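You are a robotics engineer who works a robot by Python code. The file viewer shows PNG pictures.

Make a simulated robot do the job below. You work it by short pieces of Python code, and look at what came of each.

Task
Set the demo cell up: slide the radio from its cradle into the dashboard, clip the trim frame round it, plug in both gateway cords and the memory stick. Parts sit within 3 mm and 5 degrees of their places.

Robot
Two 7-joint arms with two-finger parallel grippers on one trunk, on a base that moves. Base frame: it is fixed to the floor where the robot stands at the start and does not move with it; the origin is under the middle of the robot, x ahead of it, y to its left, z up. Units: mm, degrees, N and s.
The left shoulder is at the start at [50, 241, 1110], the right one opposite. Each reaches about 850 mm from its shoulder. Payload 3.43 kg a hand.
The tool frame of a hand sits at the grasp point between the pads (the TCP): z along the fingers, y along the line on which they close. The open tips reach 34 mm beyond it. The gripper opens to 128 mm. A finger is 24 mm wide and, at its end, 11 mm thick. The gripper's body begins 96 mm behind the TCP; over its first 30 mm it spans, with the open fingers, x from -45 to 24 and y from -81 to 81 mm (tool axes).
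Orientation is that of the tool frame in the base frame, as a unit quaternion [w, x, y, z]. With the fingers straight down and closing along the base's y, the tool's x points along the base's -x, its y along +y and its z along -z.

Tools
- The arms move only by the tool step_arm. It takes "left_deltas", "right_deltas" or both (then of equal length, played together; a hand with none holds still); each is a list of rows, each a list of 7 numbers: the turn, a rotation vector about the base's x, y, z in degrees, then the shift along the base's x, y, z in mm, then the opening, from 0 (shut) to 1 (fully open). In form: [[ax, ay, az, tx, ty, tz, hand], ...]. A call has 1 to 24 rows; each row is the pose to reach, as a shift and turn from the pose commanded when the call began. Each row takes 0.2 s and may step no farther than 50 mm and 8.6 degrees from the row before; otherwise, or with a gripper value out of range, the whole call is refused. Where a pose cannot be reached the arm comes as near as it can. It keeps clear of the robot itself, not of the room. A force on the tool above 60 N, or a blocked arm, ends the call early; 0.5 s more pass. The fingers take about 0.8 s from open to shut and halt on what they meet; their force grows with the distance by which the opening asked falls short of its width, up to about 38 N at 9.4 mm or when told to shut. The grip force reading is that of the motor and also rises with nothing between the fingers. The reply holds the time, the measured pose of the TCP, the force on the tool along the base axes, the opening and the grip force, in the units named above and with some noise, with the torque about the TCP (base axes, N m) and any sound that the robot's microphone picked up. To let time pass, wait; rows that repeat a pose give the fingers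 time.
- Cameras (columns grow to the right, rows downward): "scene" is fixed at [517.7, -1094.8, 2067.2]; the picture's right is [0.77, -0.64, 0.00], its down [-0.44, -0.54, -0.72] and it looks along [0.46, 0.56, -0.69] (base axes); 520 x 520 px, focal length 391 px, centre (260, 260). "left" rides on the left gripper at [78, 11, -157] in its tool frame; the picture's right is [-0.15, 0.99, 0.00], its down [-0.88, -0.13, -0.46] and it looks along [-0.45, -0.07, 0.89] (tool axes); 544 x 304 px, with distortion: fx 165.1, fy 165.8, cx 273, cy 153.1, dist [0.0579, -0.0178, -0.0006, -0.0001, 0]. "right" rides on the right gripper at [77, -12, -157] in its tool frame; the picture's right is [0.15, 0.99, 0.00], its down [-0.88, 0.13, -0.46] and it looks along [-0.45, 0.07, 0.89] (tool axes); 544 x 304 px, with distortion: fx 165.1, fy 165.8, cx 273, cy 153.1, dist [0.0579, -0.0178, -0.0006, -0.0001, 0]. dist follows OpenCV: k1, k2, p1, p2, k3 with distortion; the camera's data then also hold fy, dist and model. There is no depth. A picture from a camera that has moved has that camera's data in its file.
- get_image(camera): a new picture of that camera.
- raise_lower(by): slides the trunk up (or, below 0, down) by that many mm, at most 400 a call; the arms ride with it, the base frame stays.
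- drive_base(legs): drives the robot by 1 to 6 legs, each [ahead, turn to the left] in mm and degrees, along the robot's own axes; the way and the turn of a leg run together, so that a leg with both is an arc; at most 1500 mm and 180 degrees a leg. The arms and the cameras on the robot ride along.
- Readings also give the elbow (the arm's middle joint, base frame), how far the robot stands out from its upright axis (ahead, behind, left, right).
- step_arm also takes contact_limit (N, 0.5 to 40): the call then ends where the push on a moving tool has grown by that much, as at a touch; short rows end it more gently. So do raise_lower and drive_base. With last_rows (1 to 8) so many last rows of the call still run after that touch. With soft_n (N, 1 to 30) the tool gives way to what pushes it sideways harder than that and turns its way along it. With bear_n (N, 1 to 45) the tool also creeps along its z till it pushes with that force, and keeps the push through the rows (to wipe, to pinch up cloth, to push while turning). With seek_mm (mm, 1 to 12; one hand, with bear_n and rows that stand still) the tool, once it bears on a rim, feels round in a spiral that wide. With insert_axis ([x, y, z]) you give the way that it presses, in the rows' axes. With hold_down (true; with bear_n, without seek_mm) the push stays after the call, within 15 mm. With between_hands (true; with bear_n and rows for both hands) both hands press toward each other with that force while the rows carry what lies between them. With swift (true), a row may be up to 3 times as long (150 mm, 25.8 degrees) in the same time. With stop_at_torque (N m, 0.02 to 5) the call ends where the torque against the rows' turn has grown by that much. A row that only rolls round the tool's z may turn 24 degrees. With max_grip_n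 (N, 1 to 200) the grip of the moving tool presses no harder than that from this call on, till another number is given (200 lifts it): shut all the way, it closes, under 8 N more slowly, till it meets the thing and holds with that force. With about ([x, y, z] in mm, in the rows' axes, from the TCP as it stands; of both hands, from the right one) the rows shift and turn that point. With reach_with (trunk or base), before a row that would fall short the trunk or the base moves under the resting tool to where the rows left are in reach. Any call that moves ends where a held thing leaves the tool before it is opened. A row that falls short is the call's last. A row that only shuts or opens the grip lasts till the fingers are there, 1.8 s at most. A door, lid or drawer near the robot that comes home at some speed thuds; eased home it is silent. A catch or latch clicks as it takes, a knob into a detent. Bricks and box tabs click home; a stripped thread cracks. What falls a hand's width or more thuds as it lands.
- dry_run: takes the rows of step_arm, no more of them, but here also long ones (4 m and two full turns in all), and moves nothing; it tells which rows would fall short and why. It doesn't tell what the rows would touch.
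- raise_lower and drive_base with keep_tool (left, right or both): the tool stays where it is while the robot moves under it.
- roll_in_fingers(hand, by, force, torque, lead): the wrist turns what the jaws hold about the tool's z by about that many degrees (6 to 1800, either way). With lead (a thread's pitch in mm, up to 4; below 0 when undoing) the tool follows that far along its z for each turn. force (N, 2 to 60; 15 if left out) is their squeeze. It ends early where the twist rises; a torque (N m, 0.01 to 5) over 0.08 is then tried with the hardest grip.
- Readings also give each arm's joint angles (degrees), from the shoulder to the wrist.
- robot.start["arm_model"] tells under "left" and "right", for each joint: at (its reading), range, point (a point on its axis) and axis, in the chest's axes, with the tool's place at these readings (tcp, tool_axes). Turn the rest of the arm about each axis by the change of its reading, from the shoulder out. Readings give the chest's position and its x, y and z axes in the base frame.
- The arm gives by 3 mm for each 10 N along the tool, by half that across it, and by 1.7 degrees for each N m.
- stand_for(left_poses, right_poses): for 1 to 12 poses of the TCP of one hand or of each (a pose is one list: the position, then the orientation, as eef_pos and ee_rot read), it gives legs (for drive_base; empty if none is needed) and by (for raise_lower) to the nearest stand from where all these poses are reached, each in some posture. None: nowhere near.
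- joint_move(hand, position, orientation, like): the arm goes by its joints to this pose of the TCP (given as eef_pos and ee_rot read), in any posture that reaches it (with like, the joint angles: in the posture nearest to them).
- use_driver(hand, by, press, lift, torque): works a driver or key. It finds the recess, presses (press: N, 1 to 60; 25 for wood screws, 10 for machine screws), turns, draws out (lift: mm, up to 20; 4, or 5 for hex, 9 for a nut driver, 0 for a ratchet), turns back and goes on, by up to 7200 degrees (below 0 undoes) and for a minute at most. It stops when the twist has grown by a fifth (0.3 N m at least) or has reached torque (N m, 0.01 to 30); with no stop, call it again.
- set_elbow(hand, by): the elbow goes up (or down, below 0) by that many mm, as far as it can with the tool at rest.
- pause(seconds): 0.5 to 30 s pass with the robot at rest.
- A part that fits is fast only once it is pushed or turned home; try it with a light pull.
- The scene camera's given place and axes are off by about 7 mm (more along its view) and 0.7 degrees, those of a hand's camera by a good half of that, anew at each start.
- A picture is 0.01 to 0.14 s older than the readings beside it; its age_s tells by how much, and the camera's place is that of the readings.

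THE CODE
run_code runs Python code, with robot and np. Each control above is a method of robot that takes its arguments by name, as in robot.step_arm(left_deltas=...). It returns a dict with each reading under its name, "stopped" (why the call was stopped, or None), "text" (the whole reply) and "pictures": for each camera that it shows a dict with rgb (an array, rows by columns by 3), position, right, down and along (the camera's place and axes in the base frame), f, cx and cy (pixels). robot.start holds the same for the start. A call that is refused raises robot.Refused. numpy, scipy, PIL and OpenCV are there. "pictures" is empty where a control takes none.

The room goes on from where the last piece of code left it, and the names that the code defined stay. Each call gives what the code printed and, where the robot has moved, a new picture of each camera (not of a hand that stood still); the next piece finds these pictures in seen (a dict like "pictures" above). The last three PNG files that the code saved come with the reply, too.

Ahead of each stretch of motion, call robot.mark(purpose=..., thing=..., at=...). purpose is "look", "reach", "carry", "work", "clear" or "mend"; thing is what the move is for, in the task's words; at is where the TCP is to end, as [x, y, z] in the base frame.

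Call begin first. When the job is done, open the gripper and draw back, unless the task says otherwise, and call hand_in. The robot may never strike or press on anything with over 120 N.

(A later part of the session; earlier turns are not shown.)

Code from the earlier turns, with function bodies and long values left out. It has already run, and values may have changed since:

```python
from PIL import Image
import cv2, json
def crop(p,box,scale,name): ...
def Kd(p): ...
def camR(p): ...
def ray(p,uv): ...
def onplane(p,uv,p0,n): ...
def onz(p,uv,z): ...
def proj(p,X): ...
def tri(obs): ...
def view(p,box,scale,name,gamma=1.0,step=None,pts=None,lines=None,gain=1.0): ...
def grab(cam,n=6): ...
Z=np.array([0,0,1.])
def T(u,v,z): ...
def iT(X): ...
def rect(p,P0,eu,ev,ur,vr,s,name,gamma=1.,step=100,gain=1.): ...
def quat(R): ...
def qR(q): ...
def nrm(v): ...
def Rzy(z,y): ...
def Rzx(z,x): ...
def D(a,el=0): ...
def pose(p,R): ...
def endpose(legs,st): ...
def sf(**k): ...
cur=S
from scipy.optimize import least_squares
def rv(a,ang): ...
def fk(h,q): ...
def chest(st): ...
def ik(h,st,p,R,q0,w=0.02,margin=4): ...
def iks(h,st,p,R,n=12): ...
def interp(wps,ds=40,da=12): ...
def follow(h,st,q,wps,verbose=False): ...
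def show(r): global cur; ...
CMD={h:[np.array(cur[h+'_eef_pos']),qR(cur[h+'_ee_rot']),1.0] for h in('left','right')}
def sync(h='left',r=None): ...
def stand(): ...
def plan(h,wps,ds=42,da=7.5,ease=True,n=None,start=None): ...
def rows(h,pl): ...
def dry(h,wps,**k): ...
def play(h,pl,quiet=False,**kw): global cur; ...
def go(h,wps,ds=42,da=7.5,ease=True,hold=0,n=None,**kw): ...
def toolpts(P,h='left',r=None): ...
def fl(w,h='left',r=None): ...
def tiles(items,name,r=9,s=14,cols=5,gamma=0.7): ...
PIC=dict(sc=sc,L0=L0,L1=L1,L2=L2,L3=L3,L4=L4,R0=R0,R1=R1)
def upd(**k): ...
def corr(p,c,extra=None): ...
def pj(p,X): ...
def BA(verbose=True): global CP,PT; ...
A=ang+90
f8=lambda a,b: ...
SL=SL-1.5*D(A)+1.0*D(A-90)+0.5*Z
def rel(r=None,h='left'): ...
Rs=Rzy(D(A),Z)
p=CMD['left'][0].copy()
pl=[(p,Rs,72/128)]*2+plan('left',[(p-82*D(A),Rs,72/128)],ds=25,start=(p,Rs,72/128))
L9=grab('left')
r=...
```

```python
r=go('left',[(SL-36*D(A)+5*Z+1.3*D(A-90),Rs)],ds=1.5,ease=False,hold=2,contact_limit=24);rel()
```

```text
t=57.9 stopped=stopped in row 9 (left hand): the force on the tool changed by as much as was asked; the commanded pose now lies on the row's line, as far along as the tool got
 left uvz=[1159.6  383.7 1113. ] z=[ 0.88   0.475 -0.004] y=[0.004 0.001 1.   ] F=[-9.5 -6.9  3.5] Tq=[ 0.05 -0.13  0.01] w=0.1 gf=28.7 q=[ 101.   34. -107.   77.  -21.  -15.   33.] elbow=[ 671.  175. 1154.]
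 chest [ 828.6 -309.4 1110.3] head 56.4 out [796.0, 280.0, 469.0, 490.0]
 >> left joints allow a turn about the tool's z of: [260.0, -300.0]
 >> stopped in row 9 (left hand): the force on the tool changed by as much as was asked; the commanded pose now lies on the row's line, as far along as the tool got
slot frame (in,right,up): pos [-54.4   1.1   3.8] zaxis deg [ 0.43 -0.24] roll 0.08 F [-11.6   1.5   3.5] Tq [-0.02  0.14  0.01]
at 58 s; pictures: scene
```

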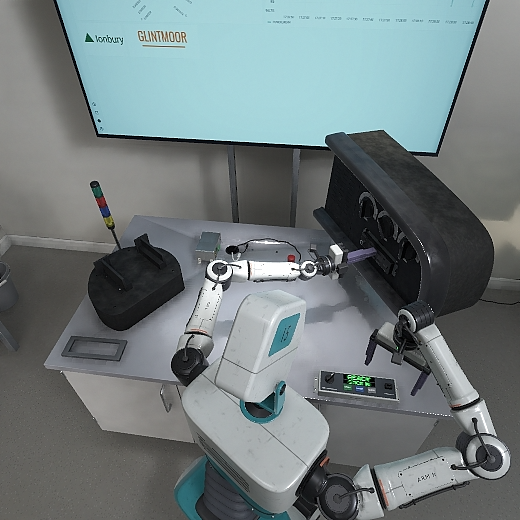

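```python
print(cur['text'])
L10=grab('left');PIC['L10']=L10;r10=cur;s10=grab('scene',6);cs=dict(CP['sc']);cs['rgb']=s10['rgb']
def SF(i,r_,u): return SL+i*D(A)+r_*D(A-90)+u*Z
box=lambda i,w,h,c=-3.5:[SF(i,-w,c-h),SF(i,w,c-h),SF(i,w,c+h),SF(i,-w,c+h),SF(i,-w,c-h)]
view(cs,(345,215,410,290),14,'a.png',gamma=0.5,lines=[box(-20.4,89,26),box(0,102,35,0)])
view(cs,(345,215,410,290),14,'b.png',gamma=0.5)
rect(corr(L10,'L'),SL,D(A-90),Z,(-150,150),(-70,70),4,'c.png',gamma=0.5,step=10)
```

```text
time_s: 57.9
left_eef_pos: [1456.5, -537.4, 1113.0]
left_ee_rot: [0.573, 0.576, 0.413, 0.412]
left_contact_force: [-11.5, 2.2, 3.5]
left_mean force: [-40.5, 11.29, -4.32]
left_wrist_torque: [-0.06, -0.13, 0.01]
left_width: 0.1
left_gripper_force: 28.7
left_joint angles: [100.9, 33.9, -107.2, 76.6, -20.7, -15.1, 33.1]
left_elbow: [970.3, -322.4, 1154.2]
right_eef_pos: [1147.8, -883.3, 1111.5]
right_ee_rot: [0.002, -0.08, 0.997, 0.0]
right_contact_force: [-0.1, -0.5, 0.1]
right_mean force: [0.52, 0.48, 0.48]
right_wrist_torque: [0.02, 0.0, 0.03]
right_width: 128.0
right_gripper_force: 0.0
right_joint angles: [112.7, 39.2, -74.9, 98.6, -66.0, 115.1, -112.7]
right_elbow: [1071.1, -1138.3, 1209.1]
left joints allow a turn about the tool's z of: [260.0, -300.0]
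trunk travel left (down, up): [-280.0, 121.0]
robot x, y, heading: [726.6, -766.5, 9.4]
stands out: [796.0, 280.0, 469.0, 490.0]
chest position: [723.8, -768.0, 1110.3]
chest axes: [[0.9869, 0.1611, 0.0018], [-0.1611, 0.9869, -0.0005], [-0.0018, 0.0002, 1.0]]
stopped in row 9 (left hand): the force on the tool changed by as much as was asked; the commanded pose now lies on the row's line, as far along as the tool got
at 58 s; pictures: a.png, b.png, c.png
```

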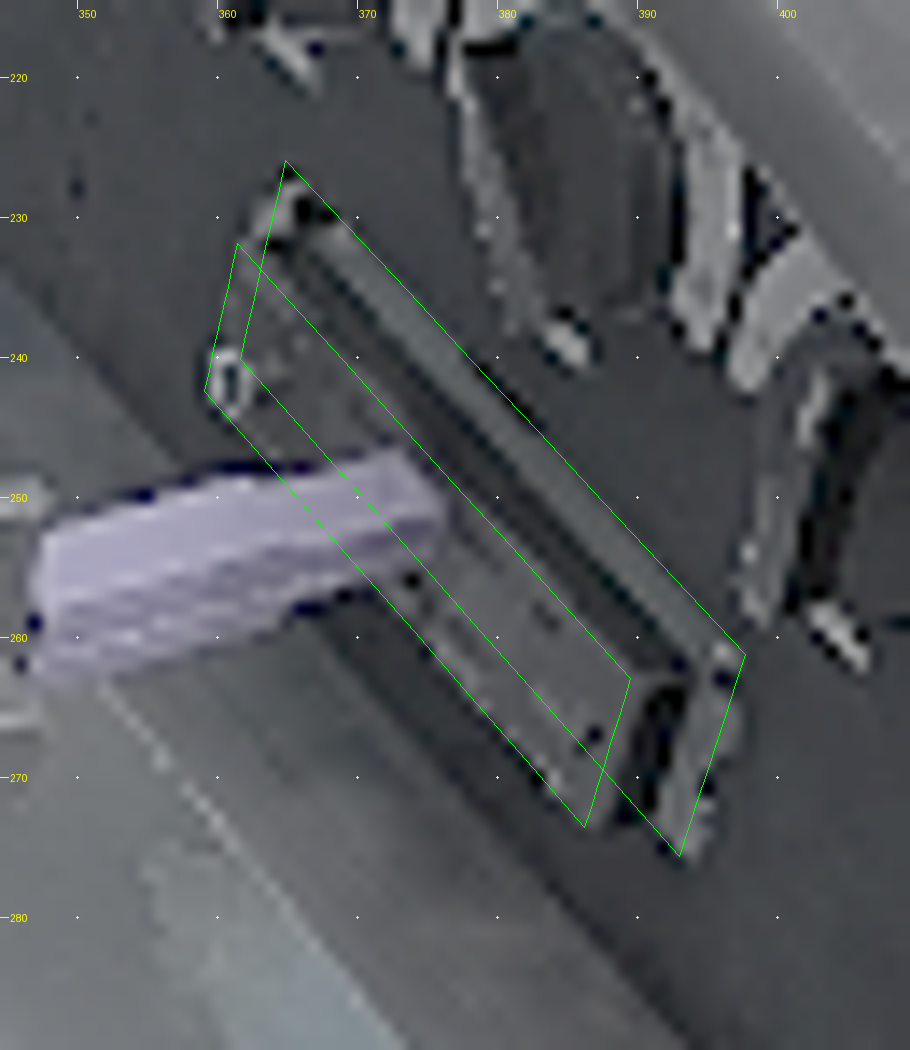

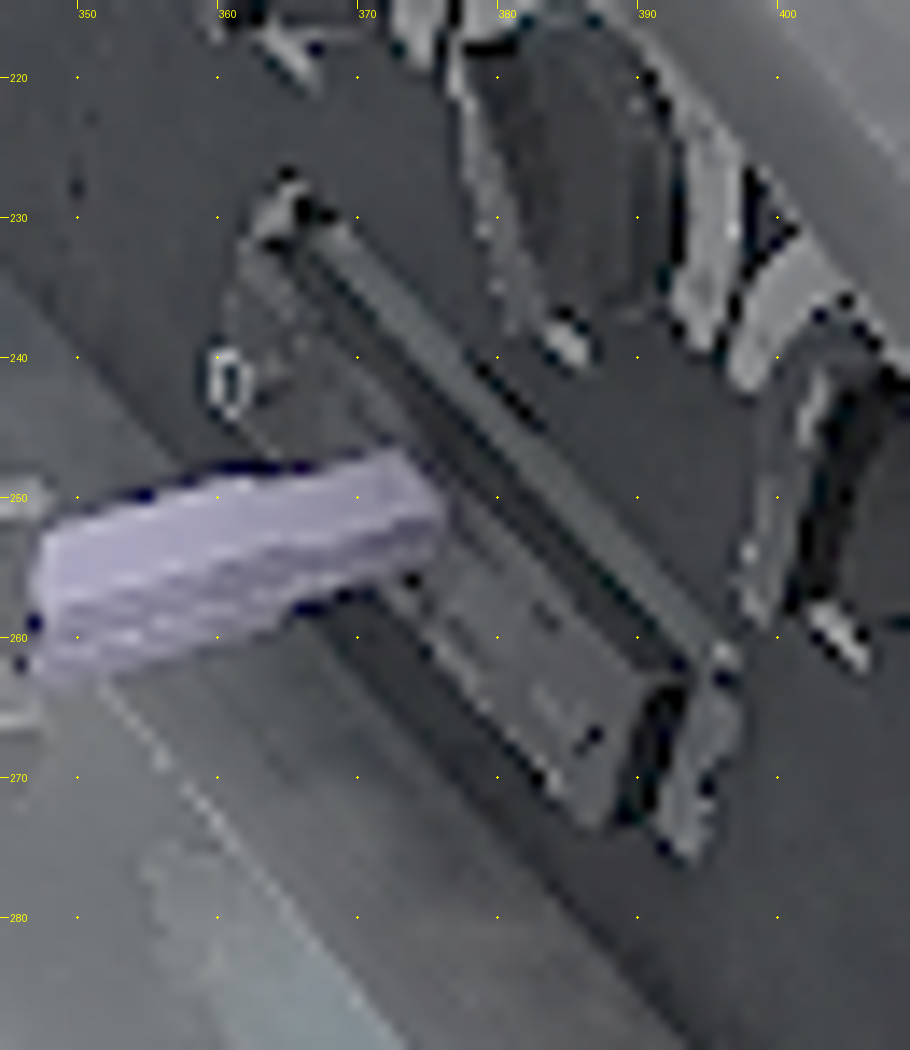

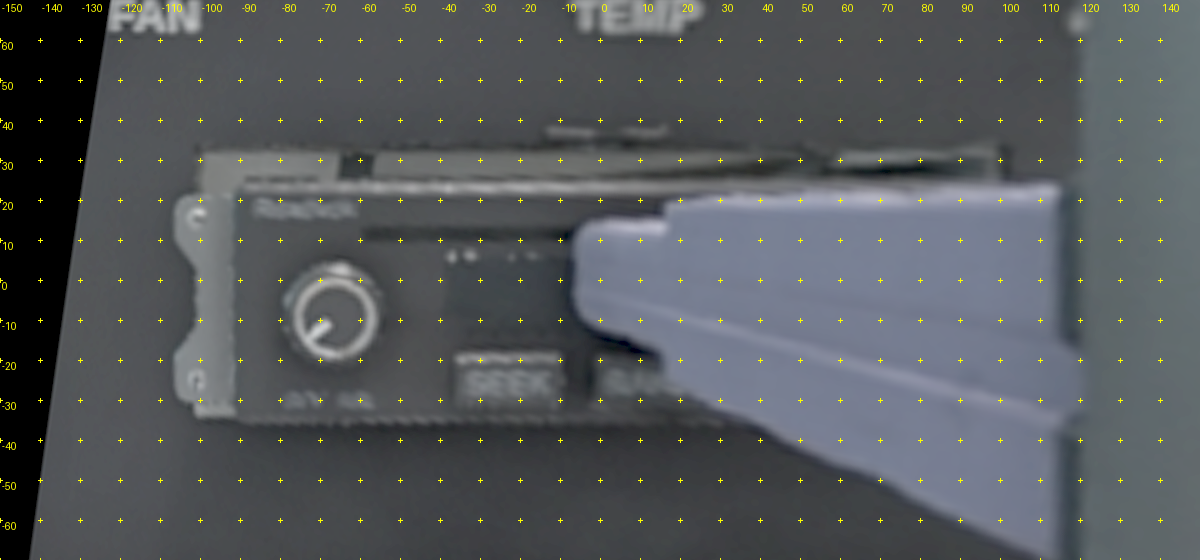

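```python
def mf(r=None,h='left',B=None):
    r=r or cur;B=np.array([D(A),D(A-90),Z]) if B is None else B
    if h+'_mean force' in r: print('mean F',(B@r[h+'_mean force']).round(1))
r=go('left',[(SF(-67,1.3,3),Rs,0.0),(SF(-70,1.3,-3),Rs,70/128)],ds=6,hold=2,quiet=True);rel();print(r['left_width'])
r=go('left',[(SF(-40,1.3,-3),Rs)],ds=8,contact_limit=8,quiet=True);rel();print(r['stopped'])
r=go('left',[(CMD['left'][0],Rs,0.0)],hold=2);rel();mf()
p=CMD['left'][0].copy()
r=go('left',[(p-5*D(A),Rs)],ds=1.5,hold=3,contact_limit=9);rel();mf()
```

```text
slot frame (in,right,up): pos [-64.1  -0.7  -6. ] zaxis deg [-0.08 -0.74] roll -0.06 F [0.1 0.2 0. ] Tq [-0.03 -0.01 -0.01]
70.0
slot frame (in,right,up): pos [-38.1   1.8  -7.3] zaxis deg [-0.08 -0.74] roll -0.06 F [-0.4 -0.2  0. ] Tq [-0.01  0.07  0.  ]
stopped in row 5 (left hand): the force on the tool changed by as much as was asked; the commanded pose now lies on the row's line, as far along as the tool got
t=62.5 stopped=None
 left uvz=[1173.2  391.7 1106.3] z=[0.875 0.484 0.004] y=[-0.002 -0.004  1.   ] F=[ 1.1 -0.7  5.5] Tq=[-0.13  0.48 -0.24] w=54.9 gf=38.2 q=[  98.   31. -104.   72.  -23.  -14.   33.] elbow=[ 689.  174. 1142.]
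 chest [ 827.9 -309.4 1108.6] head 56.4 out [810.0, 280.0, 455.0, 490.0]
 >> left joints allow a turn about the tool's z of: [260.0, -300.0]
slot frame (in,right,up): pos [-38.6   0.6  -2.9] zaxis deg [-0.15  0.21] roll 0.15 F [0.6 1.2 5.5] Tq [ 0.12 -0.48 -0.24]
mean F [-0.1  1.   3.9]
t=64.1 stopped=stopped in row 5 (left hand): the force on the tool changed by as much as was asked; the commanded pose now lies on the row's line, as far along as the tool got
 left uvz=[1171.2  390.3 1105.9] z=[0.875 0.485 0.001] y=[-0.    -0.001  1.   ] F=[ 0.1 -0.2  3.2] Tq=[-0.25  0.56 -0.22] w=54.9 gf=37.7 q=[  98.   32. -105.   73.  -22.  -15.   32.] elbow=[ 684.  175. 1144.]
 chest [ 828.  -309.  1108.6] head 56.4 out [808.0, 280.0, 458.0, 490.0]
 >> left joints allow a turn about the tool's z of: [260.0, -300.0]
 >> stopped in row 5 (left hand): the force on the tool changed by as much as was asked; the commanded pose now lies on the row's line, as far along as the tool got
slot frame (in,right,up): pos [-41.1   0.9  -3.3] zaxis deg [-0.2   0.05] roll 0.07 F [-0.   0.2  3.2] Tq [ 0.05 -0.61 -0.22]
at 64 s; pictures: scene, left
```

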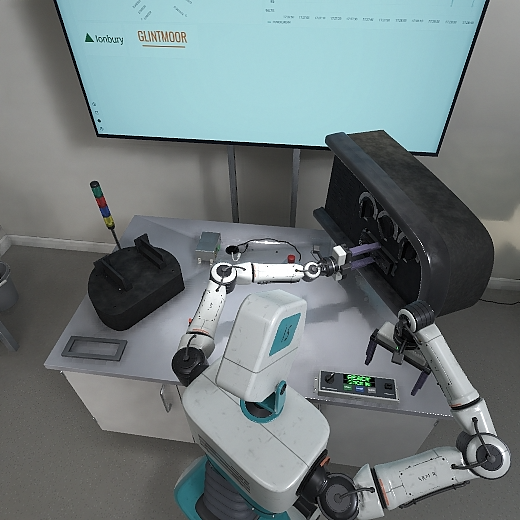

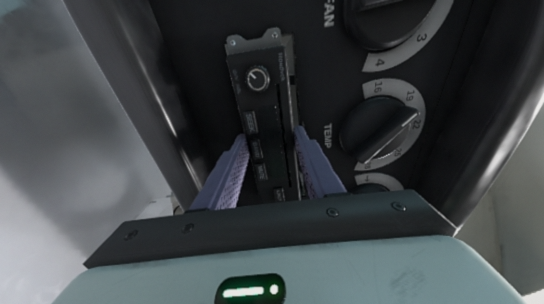

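```python
sync();Rs_=CMD['left'][1].copy()
L11=grab('left');r11=cur
p=CMD['left'][0].copy()
r=go('left',[(p+8*D(A),Rs_)],ds=2,ease=False,hold=3,quiet=True);rel();mf();print(r['text'].split('chest axes')[1])
L12=grab('left');r12=cur
a=rect(corr(L11,'L'),SL,D(A-90),Z,(-130,0),(-50,70),7,'a.png',gamma=0.5,step=10)
b=rect(corr(L12,'L'),SL,D(A-90),Z,(-130,0),(-50,70),7,'b.png',gamma=0.5,step=10)
```

```text
slot frame (in,right,up): pos [-36.7   0.1  -4. ] zaxis deg [-0.2   0.18] roll -0.03 F [-10.9  -0.5   2.3] Tq [ 0.11 -0.58 -0.08]
mean F [-11.9   0.6   0.1]
: [[0.9868, 0.1618, 0.0014], [-0.1618, 0.9868, -0.0007], [-0.0015, 0.0004, 1.0]]
at 66 s; pictures: scene, left, a.png, b.png
```

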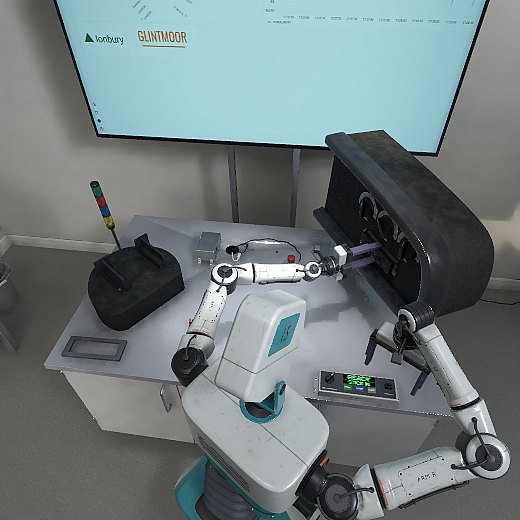

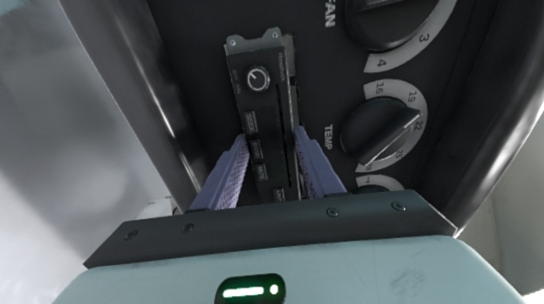

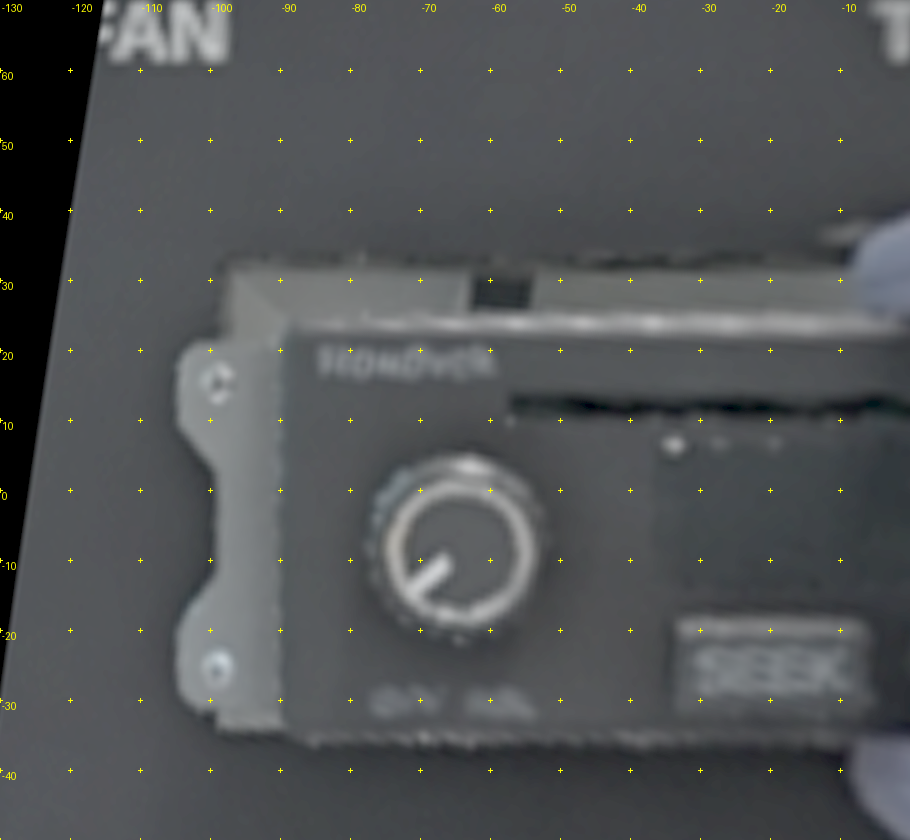

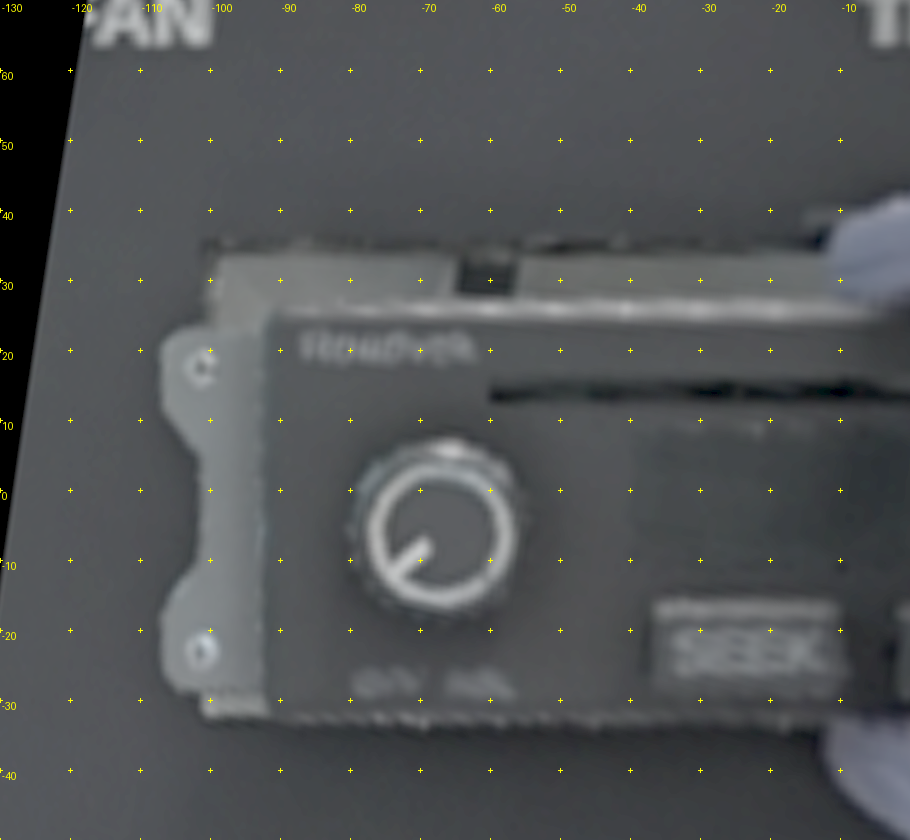

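```python
ps=[robot.get_image(camera='left')['pictures']['left'] for i in range(4)]
for q in ps: print(q['position'],np.array2string(q['along'],precision=4),q['age_s'])
def flow(a,b,pts,win=15):
    ga=cv2.cvtColor(a['rgb'],cv2.COLOR_RGB2GRAY);gb=cv2.cvtColor(b['rgb'],cv2.COLOR_RGB2GRAY)
    p0=np.array(pts,np.float32).reshape(-1,1,2);p1,st_,er=cv2.calcOpticalFlowPyrLK(ga,gb,p0,None,winSize=(win,win),maxLevel=2,criteria=(3,50,0.001),minEigThreshold=1e-6)
    return p1.reshape(-1,2)
pts=[(231,42),(275,34),(259,77),(253,123),(326,20),(326,135),(376,62),(384,90),(405,107),(400,153),(377,172),(291,34)]
p1=flow(L11,L12,pts);print((p1-pts).round(2).tolist())
c=corr(L11,'L');X=np.array([onplane(c,uv,SL,D(A)) for uv in pts[4:]])
s=least_squares(lambda x:np.r_[(pj(corr(c,x),X)-p1[4:]).ravel(),x[:3]*0.5],np.zeros(6));print(s.x[:3],np.array([D(A),D(A-90),Z])@camR(c)@s.x[3:])
```

```text
[1348.  -419.2 1117.3] [ 0.7067 -0.7042 -0.0672] 0.032
[1348.  -419.2 1117.3] [ 0.7067 -0.7042 -0.0672] 0.032
[1348.  -419.2 1117.3] [ 0.7067 -0.7042 -0.0672] 0.032
[1348.  -419.2 1117.3] [ 0.7067 -0.7042 -0.0672] 0.032
[[-0.33, 0.29], [0.15, -0.02], [0.12, 0.05], [0.0, -0.01], [1.13, -0.15], [0.52, 1.42], [1.64, 0.55], [1.6, 0.95], [1.99, 1.15], [1.32, 1.65], [0.87, 1.68], [-0.2, -0.16]]
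[-0.28  0.03 -0.02] [ 3.88 -1.37  0.43]
at 66 s; pictures: none, as the robot has not moved
```

```python
from scipy.ndimage import map_coordinates, gaussian_filter
def gray(p,s=0.7): return gaussian_filter(p['rgb'].astype(float).mean(2),s)
def hp(p): g_=np.log(gray(p)+8);return g_-gaussian_filter(g_,3)
def align(pa,pb,X,x0=None,prior=None):
    ga,gb=hp(pa),hp(pb);uv=pj(pa,X);ta=map_coordinates(ga,uv[:,::-1].T,order=1)
    def f(x):
        uv=pj(pb,X+x);return map_coordinates(gb,uv[:,::-1].T,order=1)-ta
    best=None
    for a in(-2,0,2):
        for b in(-2,0,2):
            s=least_squares(f,(np.zeros(3) if x0 is None else x0)+a*pb['right']+b*pb['down']+1e-3,loss='soft_l1',f_scale=0.05,diff_step=None)
            if best is None or s.cost<best.cost: best=s
    return best.x,best.cost
def grid(i,r0,r1,u0,u1,s=0.7): return np.array([SF(i,a,b) for a in np.arange(r0,r1,s) for b in np.arange(u0,u1,s)])
XR=np.vstack([grid(-20.4,-85,-25,8,20),grid(-20.4,-82,-55,-27,-20),grid(-23,-42,-18,-25,-12),grid(-31,-79,-57,-17,6),grid(-4,-108,-96,-27,-17),grid(-4,-108,-96,10,20)])
XD=np.vstack([grid(0,-120,-95,58,74),grid(0,-10,30,58,74),grid(0,-105,-45,29,38),grid(0,-75,-30,85,130)])
B_=np.array([D(A),D(A-90),Z])
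def radio_depth(p):
    a,b=corr(L10,'L'),corr(p,'L');x1,c1=align(a,b,XR);x2,c2=align(a,b,XD);print('radio',B_@x1,'dash',B_@x2,'radio-dash',B_@(x1-x2),round(c1,1),round(c2,1))
radio_depth(L11);radio_depth(L12)
```

```text
radio [-2.04  2.18 -0.36] dash [ 0.82  2.36 -0.38] radio-dash [-2.86 -0.17  0.02] 5.4 6.3
radio [ 0.74 -0.47  1.79] dash [0.38 0.11 1.68] radio-dash [ 0.35 -0.57  0.11] 4.9 7.3
at 66 s; pictures: none, as the robot has not moved
```

```python
s12=grab('scene',8);cs=dict(CP['sc']);cs['rgb']=s12['rgb']
a=rect(cs,SL,D(A-90),Z,(40,140),(-70,70),6,'a.png',gamma=0.5,step=10)
b=rect(CP['sc'],SL,D(A-90),Z,(40,140),(-70,70),6,'b.png',gamma=0.5,step=10)
im=Image.new('RGB',(1200,840));im.paste(Image.open('a.png'),(0,0));im.paste(Image.open('b.png'),(600,0));im.save('a.png')
rect(corr(L12,'L'),SL,D(A-90),Z,(-130,130),(-60,70),5,'b.png',gamma=0.5,step=10)
```

```text
at 66 s; pictures: a.png, b.png
```

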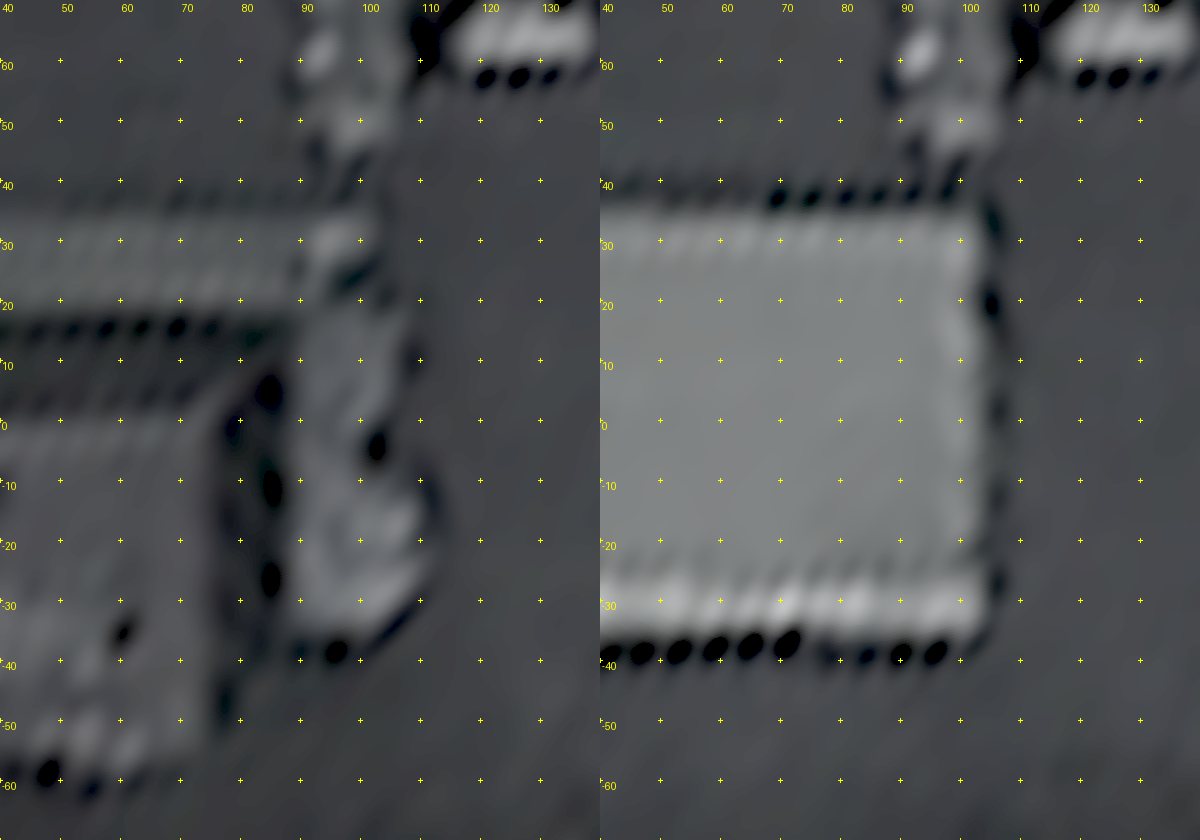

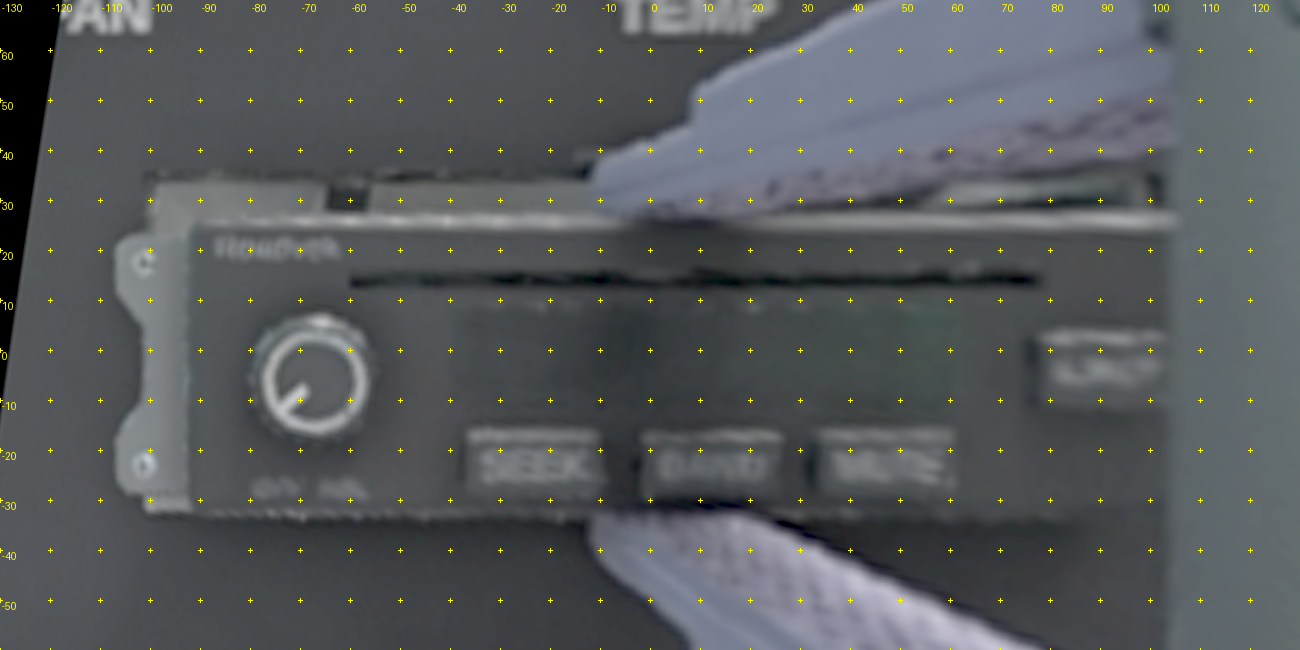

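```python
robot.mark(purpose='work',thing='radio',at=[float(x) for x in SF(-55,1,5)])
def extra(r=None):
    t=(r or cur)['text'].split('chest axes')[1].split('\n')[1:]
    if t: print('  >>',' | '.join(t))
for d in (5.5,1.3,1.3):
    r=go('left',[(CMD['left'][0]-d*D(A),)],ds=3,ease=False,hold=2,quiet=True);rel();mf();extra()
    radio_depth(grab('left',3))
```

```text
slot frame (in,right,up): pos [-37.1   0.2  -3.9] zaxis deg [-0.2  -0.05] roll -0.07 F [-0.8 -1.3  1.5] Tq [-0.15 -0.71 -0.14]
mean F [ 0.3 -1.1  1.3]
radio [-0.73  0.06  0.94] dash [-0.58  0.38  0.87] radio-dash [-0.14 -0.32  0.07] 5.1 7.4
slot frame (in,right,up): pos [-38.3  -0.1  -3.9] zaxis deg [-0.26  0.  ] roll 0.0 F [ 3.2 -0.9  3. ] Tq [ 0.14 -0.48  0.04]
mean F [ 2.1 -1.2  1.6]
radio [-0.81 -0.02  0.37] dash [0.5  0.11 0.28] radio-dash [-1.31 -0.13  0.09] 4.9 6.8
slot frame (in,right,up): pos [-39.4   1.2  -3.9] zaxis deg [-0.15 -0.02] roll 0.11 F [2.2 0.2 3.5] Tq [ 0.22 -0.6   0.16]
mean F [ 1.5 -0.6  2.2]
radio [-1.2  -0.06  0.32] dash [0.64 0.15 0.27] radio-dash [-1.84 -0.21  0.05] 5.0 6.8
at 69 s; pictures: scene
```

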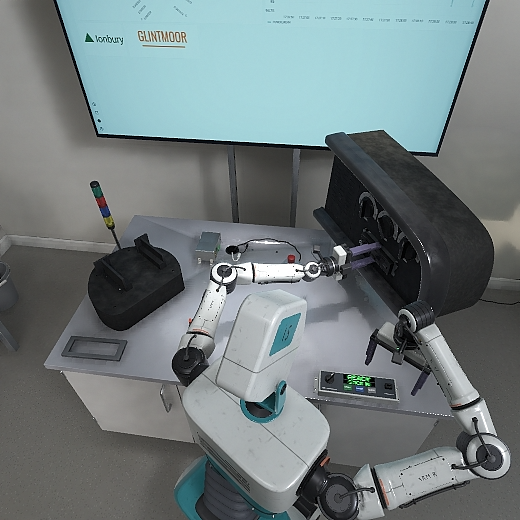

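```python
p=CMD['left'][0].copy();Rs_=CMD['left'][1]
p1=p-24*D(A)
pl=plan('left',[(p1,)],ds=10)+[(p1,Rs_,68/128)]*2+plan('left',[(p1-32*D(A),Rs_,68/128),(p1-36*D(A)+8*Z,Rs,0.0)],ds=12,start=(p1,Rs_,68/128))
pl+=[pl[-1]]*3
r=play('left',pl,quiet=True);rel();extra();print(r['left_width'],B_@(CMD['left'][0]-SL));sync()
r=go('left',[(SF(-63,1.3,5),Rs)],ds=8,hold=2,quiet=True);rel();mf();extra()
for i in (-59,-56,-53):
    r=go('left',[(SF(i,1.3,5),Rs)],ds=4,ease=False,quiet=True);rel();mf();extra()
r=go('left',[(SF(-33,1.3,5),Rs)],ds=2.5,ease=False,hold=3,quiet=True);rel();mf();extra()
L13=grab('left');radio_depth(L13)
```

```text
slot frame (in,right,up): pos [-101.3   -0.1    6.2] zaxis deg [-0.04  0.13] roll -0.09 F [ 0.3 -0.6 -0.4] Tq [-0.03  0.01 -0.01]
0.1 [-101.18    0.89    4.7 ]
slot frame (in,right,up): pos [-62.9   2.6   4.1] zaxis deg [-0.04  0.13] roll -0.09 F [-2.7 -0.9  2. ] Tq [ 0.03  0.02 -0.04]
mean F [-3.3 -0.1  1. ]
slot frame (in,right,up): pos [-59.5   2.2   4.1] zaxis deg [-0.08  0.29] roll -0.01 F [-4.8 -0.7  1.4] Tq [-0.01  0.01 -0.04]
slot frame (in,right,up): pos [-56.1   2.3   5.4] zaxis deg [-0.02  0.11] roll 0.02 F [-3.9  0.2  1.4] Tq [ 0.02  0.02 -0.03]
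slot frame (in,right,up): pos [-55.    1.9   4.1] zaxis deg [-0.08  0.2 ] roll -0.14 F [-5.3 -1.1  3. ] Tq [-0.02  0.06 -0.03]
slot frame (in,right,up): pos [-54.2   1.2   5. ] zaxis deg [0.21 0.11] roll 0.02 F [-51.2   2.5  -1.2] Tq [ 0.04 -0.01 -0.11]
mean F [-51.3   3.6  -0.9]
radio [ 1.67  0.08 -0.6 ] dash [ 1.91  0.17 -0.74] radio-dash [-0.24 -0.09  0.13] 2.6 2.3
at 78 s; pictures: scene, right, left
```

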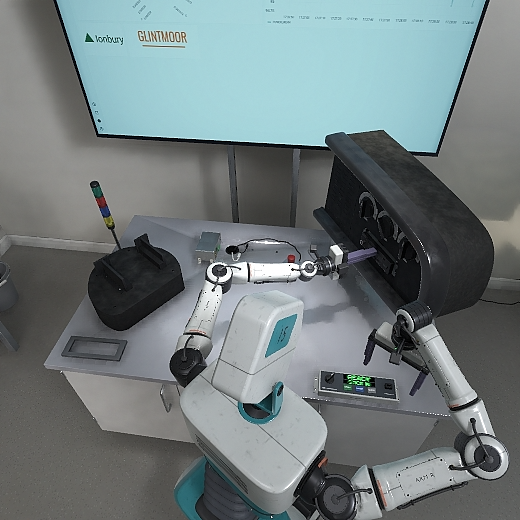

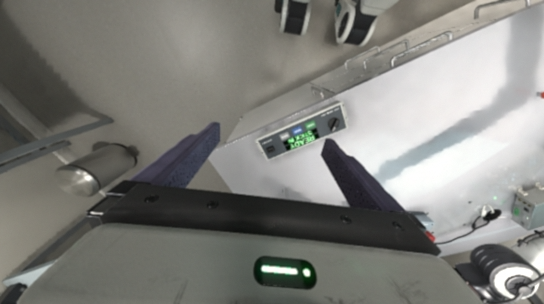

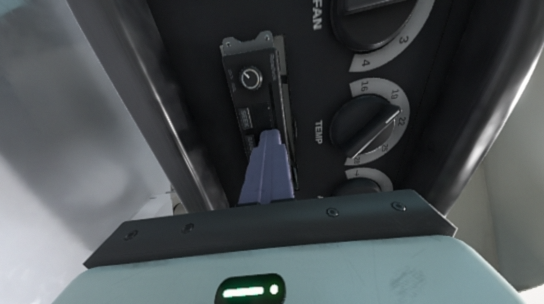

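```python
robot.mark(purpose='clear',thing='radio',at=[float(x) for x in SF(-170,0,5)])
r=go('left',[(SF(-60,1.3,5),Rs,0),(SF(-170,0,5),Rs,0.5)],ds=25,quiet=True);rel()
L14=grab('left');PIC['L14']=L14;radio_depth(L14)
TC=np.mean([PT[n] for n in('t1','t2','t3','t4')],0);print(iT(TC))
q=np.array(cur['left_joint angles'])
for sg in(1,-1):
    Rt_=Rzy(-Z,sg*D(92))
    if sg==1: W=[(T(760,400,1080),Rzy(D(75,-15),Z)),(T(400,300,980),Rzy(D(100,-50),D(100,40))),(TC+140*Z,Rt_),(TC+28*Z,Rt_)]
    else: W=[(T(760,400,1080),Rzy(D(85,-15),Z)),(T(400,300,980),Rzy(D(140,-50),D(200,20))),(TC+140*Z,Rt_),(TC+28*Z,Rt_)]
    print(follow('left',stand(),q,W,True));dry('left',W)
```

```text
slot frame (in,right,up): pos [-167.7    1.4    1.8] zaxis deg [-0.15 -0.24] roll 0.08 F [ 0.5  0.  -0.8] Tq [0.02 0.03 0.02]
radio [-1.73  1.3  -0.43] dash [ 4.    1.48 -0.41] radio-dash [-5.72 -0.17 -0.02] 13.8 22.2
[161.53  92.57 767.71]
    [ 760.  400. 1080.] [ 133.   85. -128.  125.   24.  -59.  -12.] 0.0 elbow [ 422.   70. 1129.]
    [400. 300. 980.] [130. 126. -96. 113.  60. -87. -67.] 0.0 elbow [367. -96. 999.]
    [162.  93. 908.] [ 107.  127.  -77.   62.   67. -108. -125.] 0.0 elbow [ 348. -128. 1061.]
    [162.  93. 796.] [ 119.  131.  -95.   60.   65.  -95. -126.] 0.0 elbow [ 359. -134. 1015.]
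(np.float64(0.0), 7, 13, array([ 118.98,  131.02,  -95.46,   59.93,   65.33,  -94.79, -125.61]))
29 rows; every row is in reach
    [ 760.  400. 1080.] [ 130.   76. -127.  124.   23.  -73.   -1.] 0.0 elbow [ 450.   95. 1156.]
    [400. 300. 980.] [ 139.  113. -113.  114.   39. -109.   33.] 0.0 elbow [ 377.  -25. 1022.]
    [162.  93. 908.] [ 114.  126.  -76.   62.   60. -111.   54.] 0.0 elbow [ 351. -119. 1045.]
    [162.  93. 796.] [125. 131. -93.  60.  59. -98.  53.] 0.0 elbow [ 364. -127.  999.]
(np.float64(0.0), 4, 17, array([124.62, 131.3 , -93.1 ,  59.94,  58.59, -98.19,  52.56]))
37 rows; left hand would fall short: row 18 (row 18: joint 6, 7 at its end (1 is at the shoulder); short by 32.0 mm and 191.0 degrees; another posture of the arm reaches the last pose; with reach_with the robot looks for a place from which the rows are in reach)
at 79 s; pictures: scene, right, left
```

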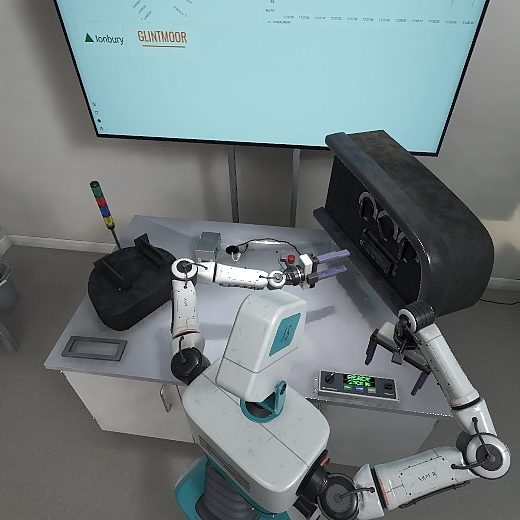

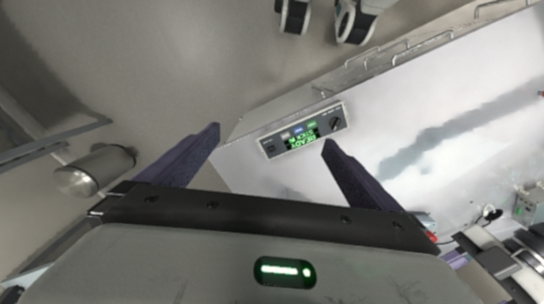

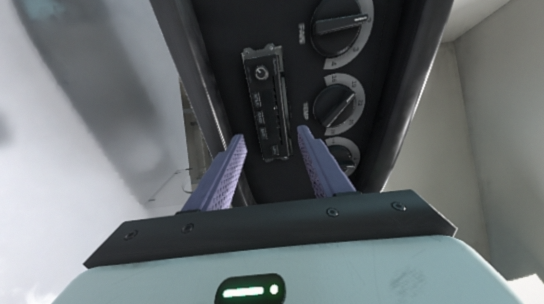

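```python
def scn(n=6):
    p=dict(CP['sc']);p['rgb']=grab('scene',n)['rgb'];return p
s14=scn();c10=dict(CP['sc']);c10['rgb']=s10['rgb']
def radio_scene(p,ref=c10,X=None):
    X=grid(-10,40,105,-40,25,1.5) if X is None else X
    ga,gb=hp(ref),hp(p);ta=map_coordinates(ga,pj(ref,X)[:,::-1].T,order=3)
    ds=np.arange(-8,4,0.25);c=[np.mean((map_coordinates(gb,pj(p,X+d*D(A))[:,::-1].T,order=3)-ta)**2) for d in ds];print('radio shift by scene',ds[np.argmin(c)])
radio_scene(s14)
rect(corr(L14,'L'),SL,D(A-90),Z,(-150,150),(-70,70),4,'a.png',gamma=0.5,step=10)
```

```text
radio shift by scene 0.0
at 79 s; pictures: a.png
```

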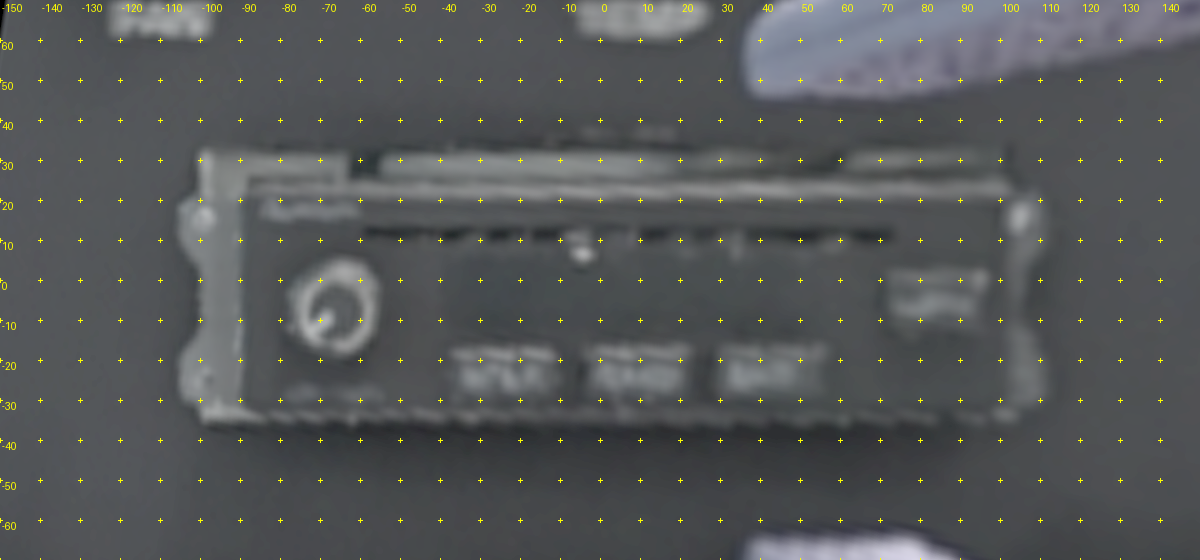

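```python
sync()
Rt_=Rzy(-Z,D(92))
robot.mark(purpose='reach',thing='trim frame',at=[float(x) for x in TC+28*Z])
W=[(T(760,400,1070),Rzy(D(70,-18),Z),0.7),(T(420,300,980),Rzy(D(100,-52),D(100,38)),0.85),(TC+100*Z,Rt_,0.85)]
print(len(plan('left',W,ds=47)))
r=go('left',W,ds=47)
L15=grab('left');PIC['L15']=L15
rect(corr(L15,'L'),TC,D(2),D(92),(-150,150),(-80,80),4,'a.png',gamma=0.9,step=10)
```

```text
24
t=85.2 stopped=None
 left uvz=[159.2  94.  867.6] z=[ 0.     0.004 -1.   ] y=[-0.039  0.999  0.004] F=[-0.5 -0.4  0.1] Tq=[-0.01 -0.01 -0.03] w=107.5 gf=0.0 q=[ 110.  129.  -85.   61.   69. -102. -125.] elbow=[ 349. -136. 1049.]
 chest [ 828.5 -308.9 1107.9] head 56.4 out [446.0, 280.0, 873.0, 490.0]
 >> left joints allow a turn about the tool's z of: [50.0, -300.0]
at 85 s; pictures: scene, left, a.png
```

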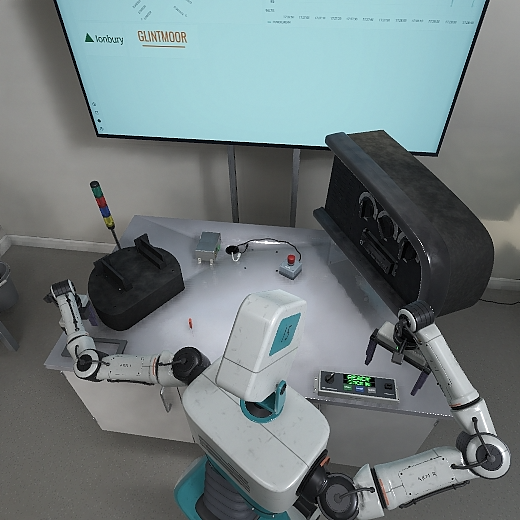

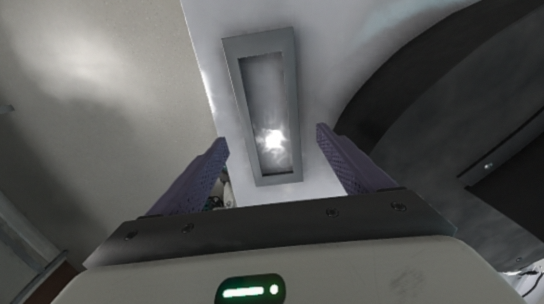

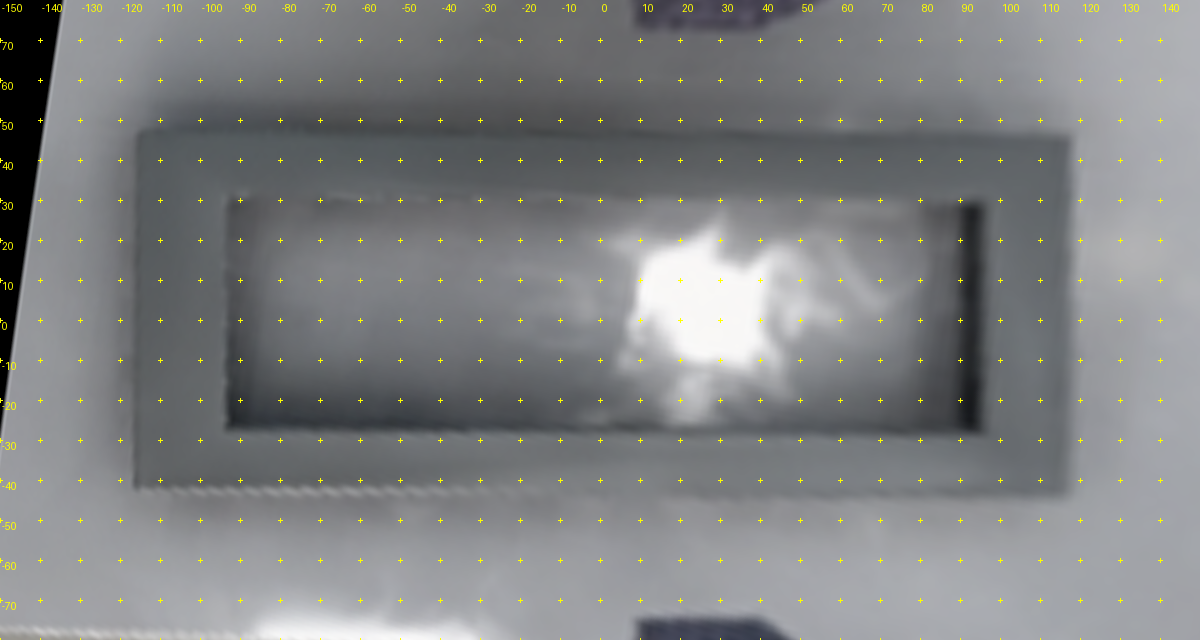

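```python
c15=corr(L15,'L');f15=lambda a,b:tuple(pj(c15,TC+a*D(2)+b*D(92))[0])
upd(t1=dict(L15=f15(-116.7,-42.3)),t2=dict(L15=f15(-116,47.7)),t3=dict(L15=f15(118,46)),t4=dict(L15=f15(117.7,-44.2)))
BA(False);print([iT(PT[n]).round(1) for n in('t1','t2','t3','t4')])
TC=TC+0.7*D(2)+1.8*D(92);Rt_=Rzy(-Z,D(91.6))
r=go('left',[(TC*[1,1,0]+803*Z,Rt_,108/128)],ds=25,quiet=True)
r=go('left',[(TC*[1,1,0]+788*Z,Rt_)],ds=1.5,ease=False,contact_limit=3)
L16=grab('left');PIC['L16']=L16
rect(corr(L16,'L'),TC,D(1.6),D(91.6),(-150,150),(-80,80),4,'a.png',gamma=0.9,step=10)
```

```text
cost 26.5 {'s': array([ 0.05, -0.23,  0.42, -1.15, -1.22,  3.84]), 'L': array([-0.36,  0.05,  0.01,  4.03, -1.87,  4.82]), 'R': array([-0.11,  0.12, -0.12,  0.56,  0.29, -3.35])} sd [0.15 0.14 0.09 3.73 3.61 2.28 0.12 0.1  0.09 0.78 0.78 0.82 0.22 0.22 0.22 2.23 2.19 2.33]
[array([ 47.4,  46.5, 770. ]), array([ 44.7, 134.8, 768.8]), array([275.9, 141.3, 769.1]), array([278.5,  52.6, 768.9])]
t=89.3 stopped=stopped in row 10 (left hand): the force on the tool changed by as much as was asked; the commanded pose now lies on the row's line, as far along as the tool got
 left uvz=[160.1  95.  794.2] z=[ 0.004  0.002 -1.   ] y=[-0.028  1.     0.002] F=[-0.1 -0.   1. ] Tq=[-0.09  0.    0.03] w=107.5 gf=0.2 q=[ 117.  130.  -97.   58.   68.  -93. -126.] elbow=[ 359. -130. 1023.]
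 chest [ 828.6 -308.9 1107.9] head 56.4 out [446.0, 280.0, 873.0, 490.0]
 >> left joints allow a turn about the tool's z of: [40.0, -320.0]
 >> stopped in row 10 (left hand): the force on the tool changed by as much as was asked; the commanded pose now lies on the row's line, as far along as the tool got
at 89 s; pictures: scene, left, a.png
```

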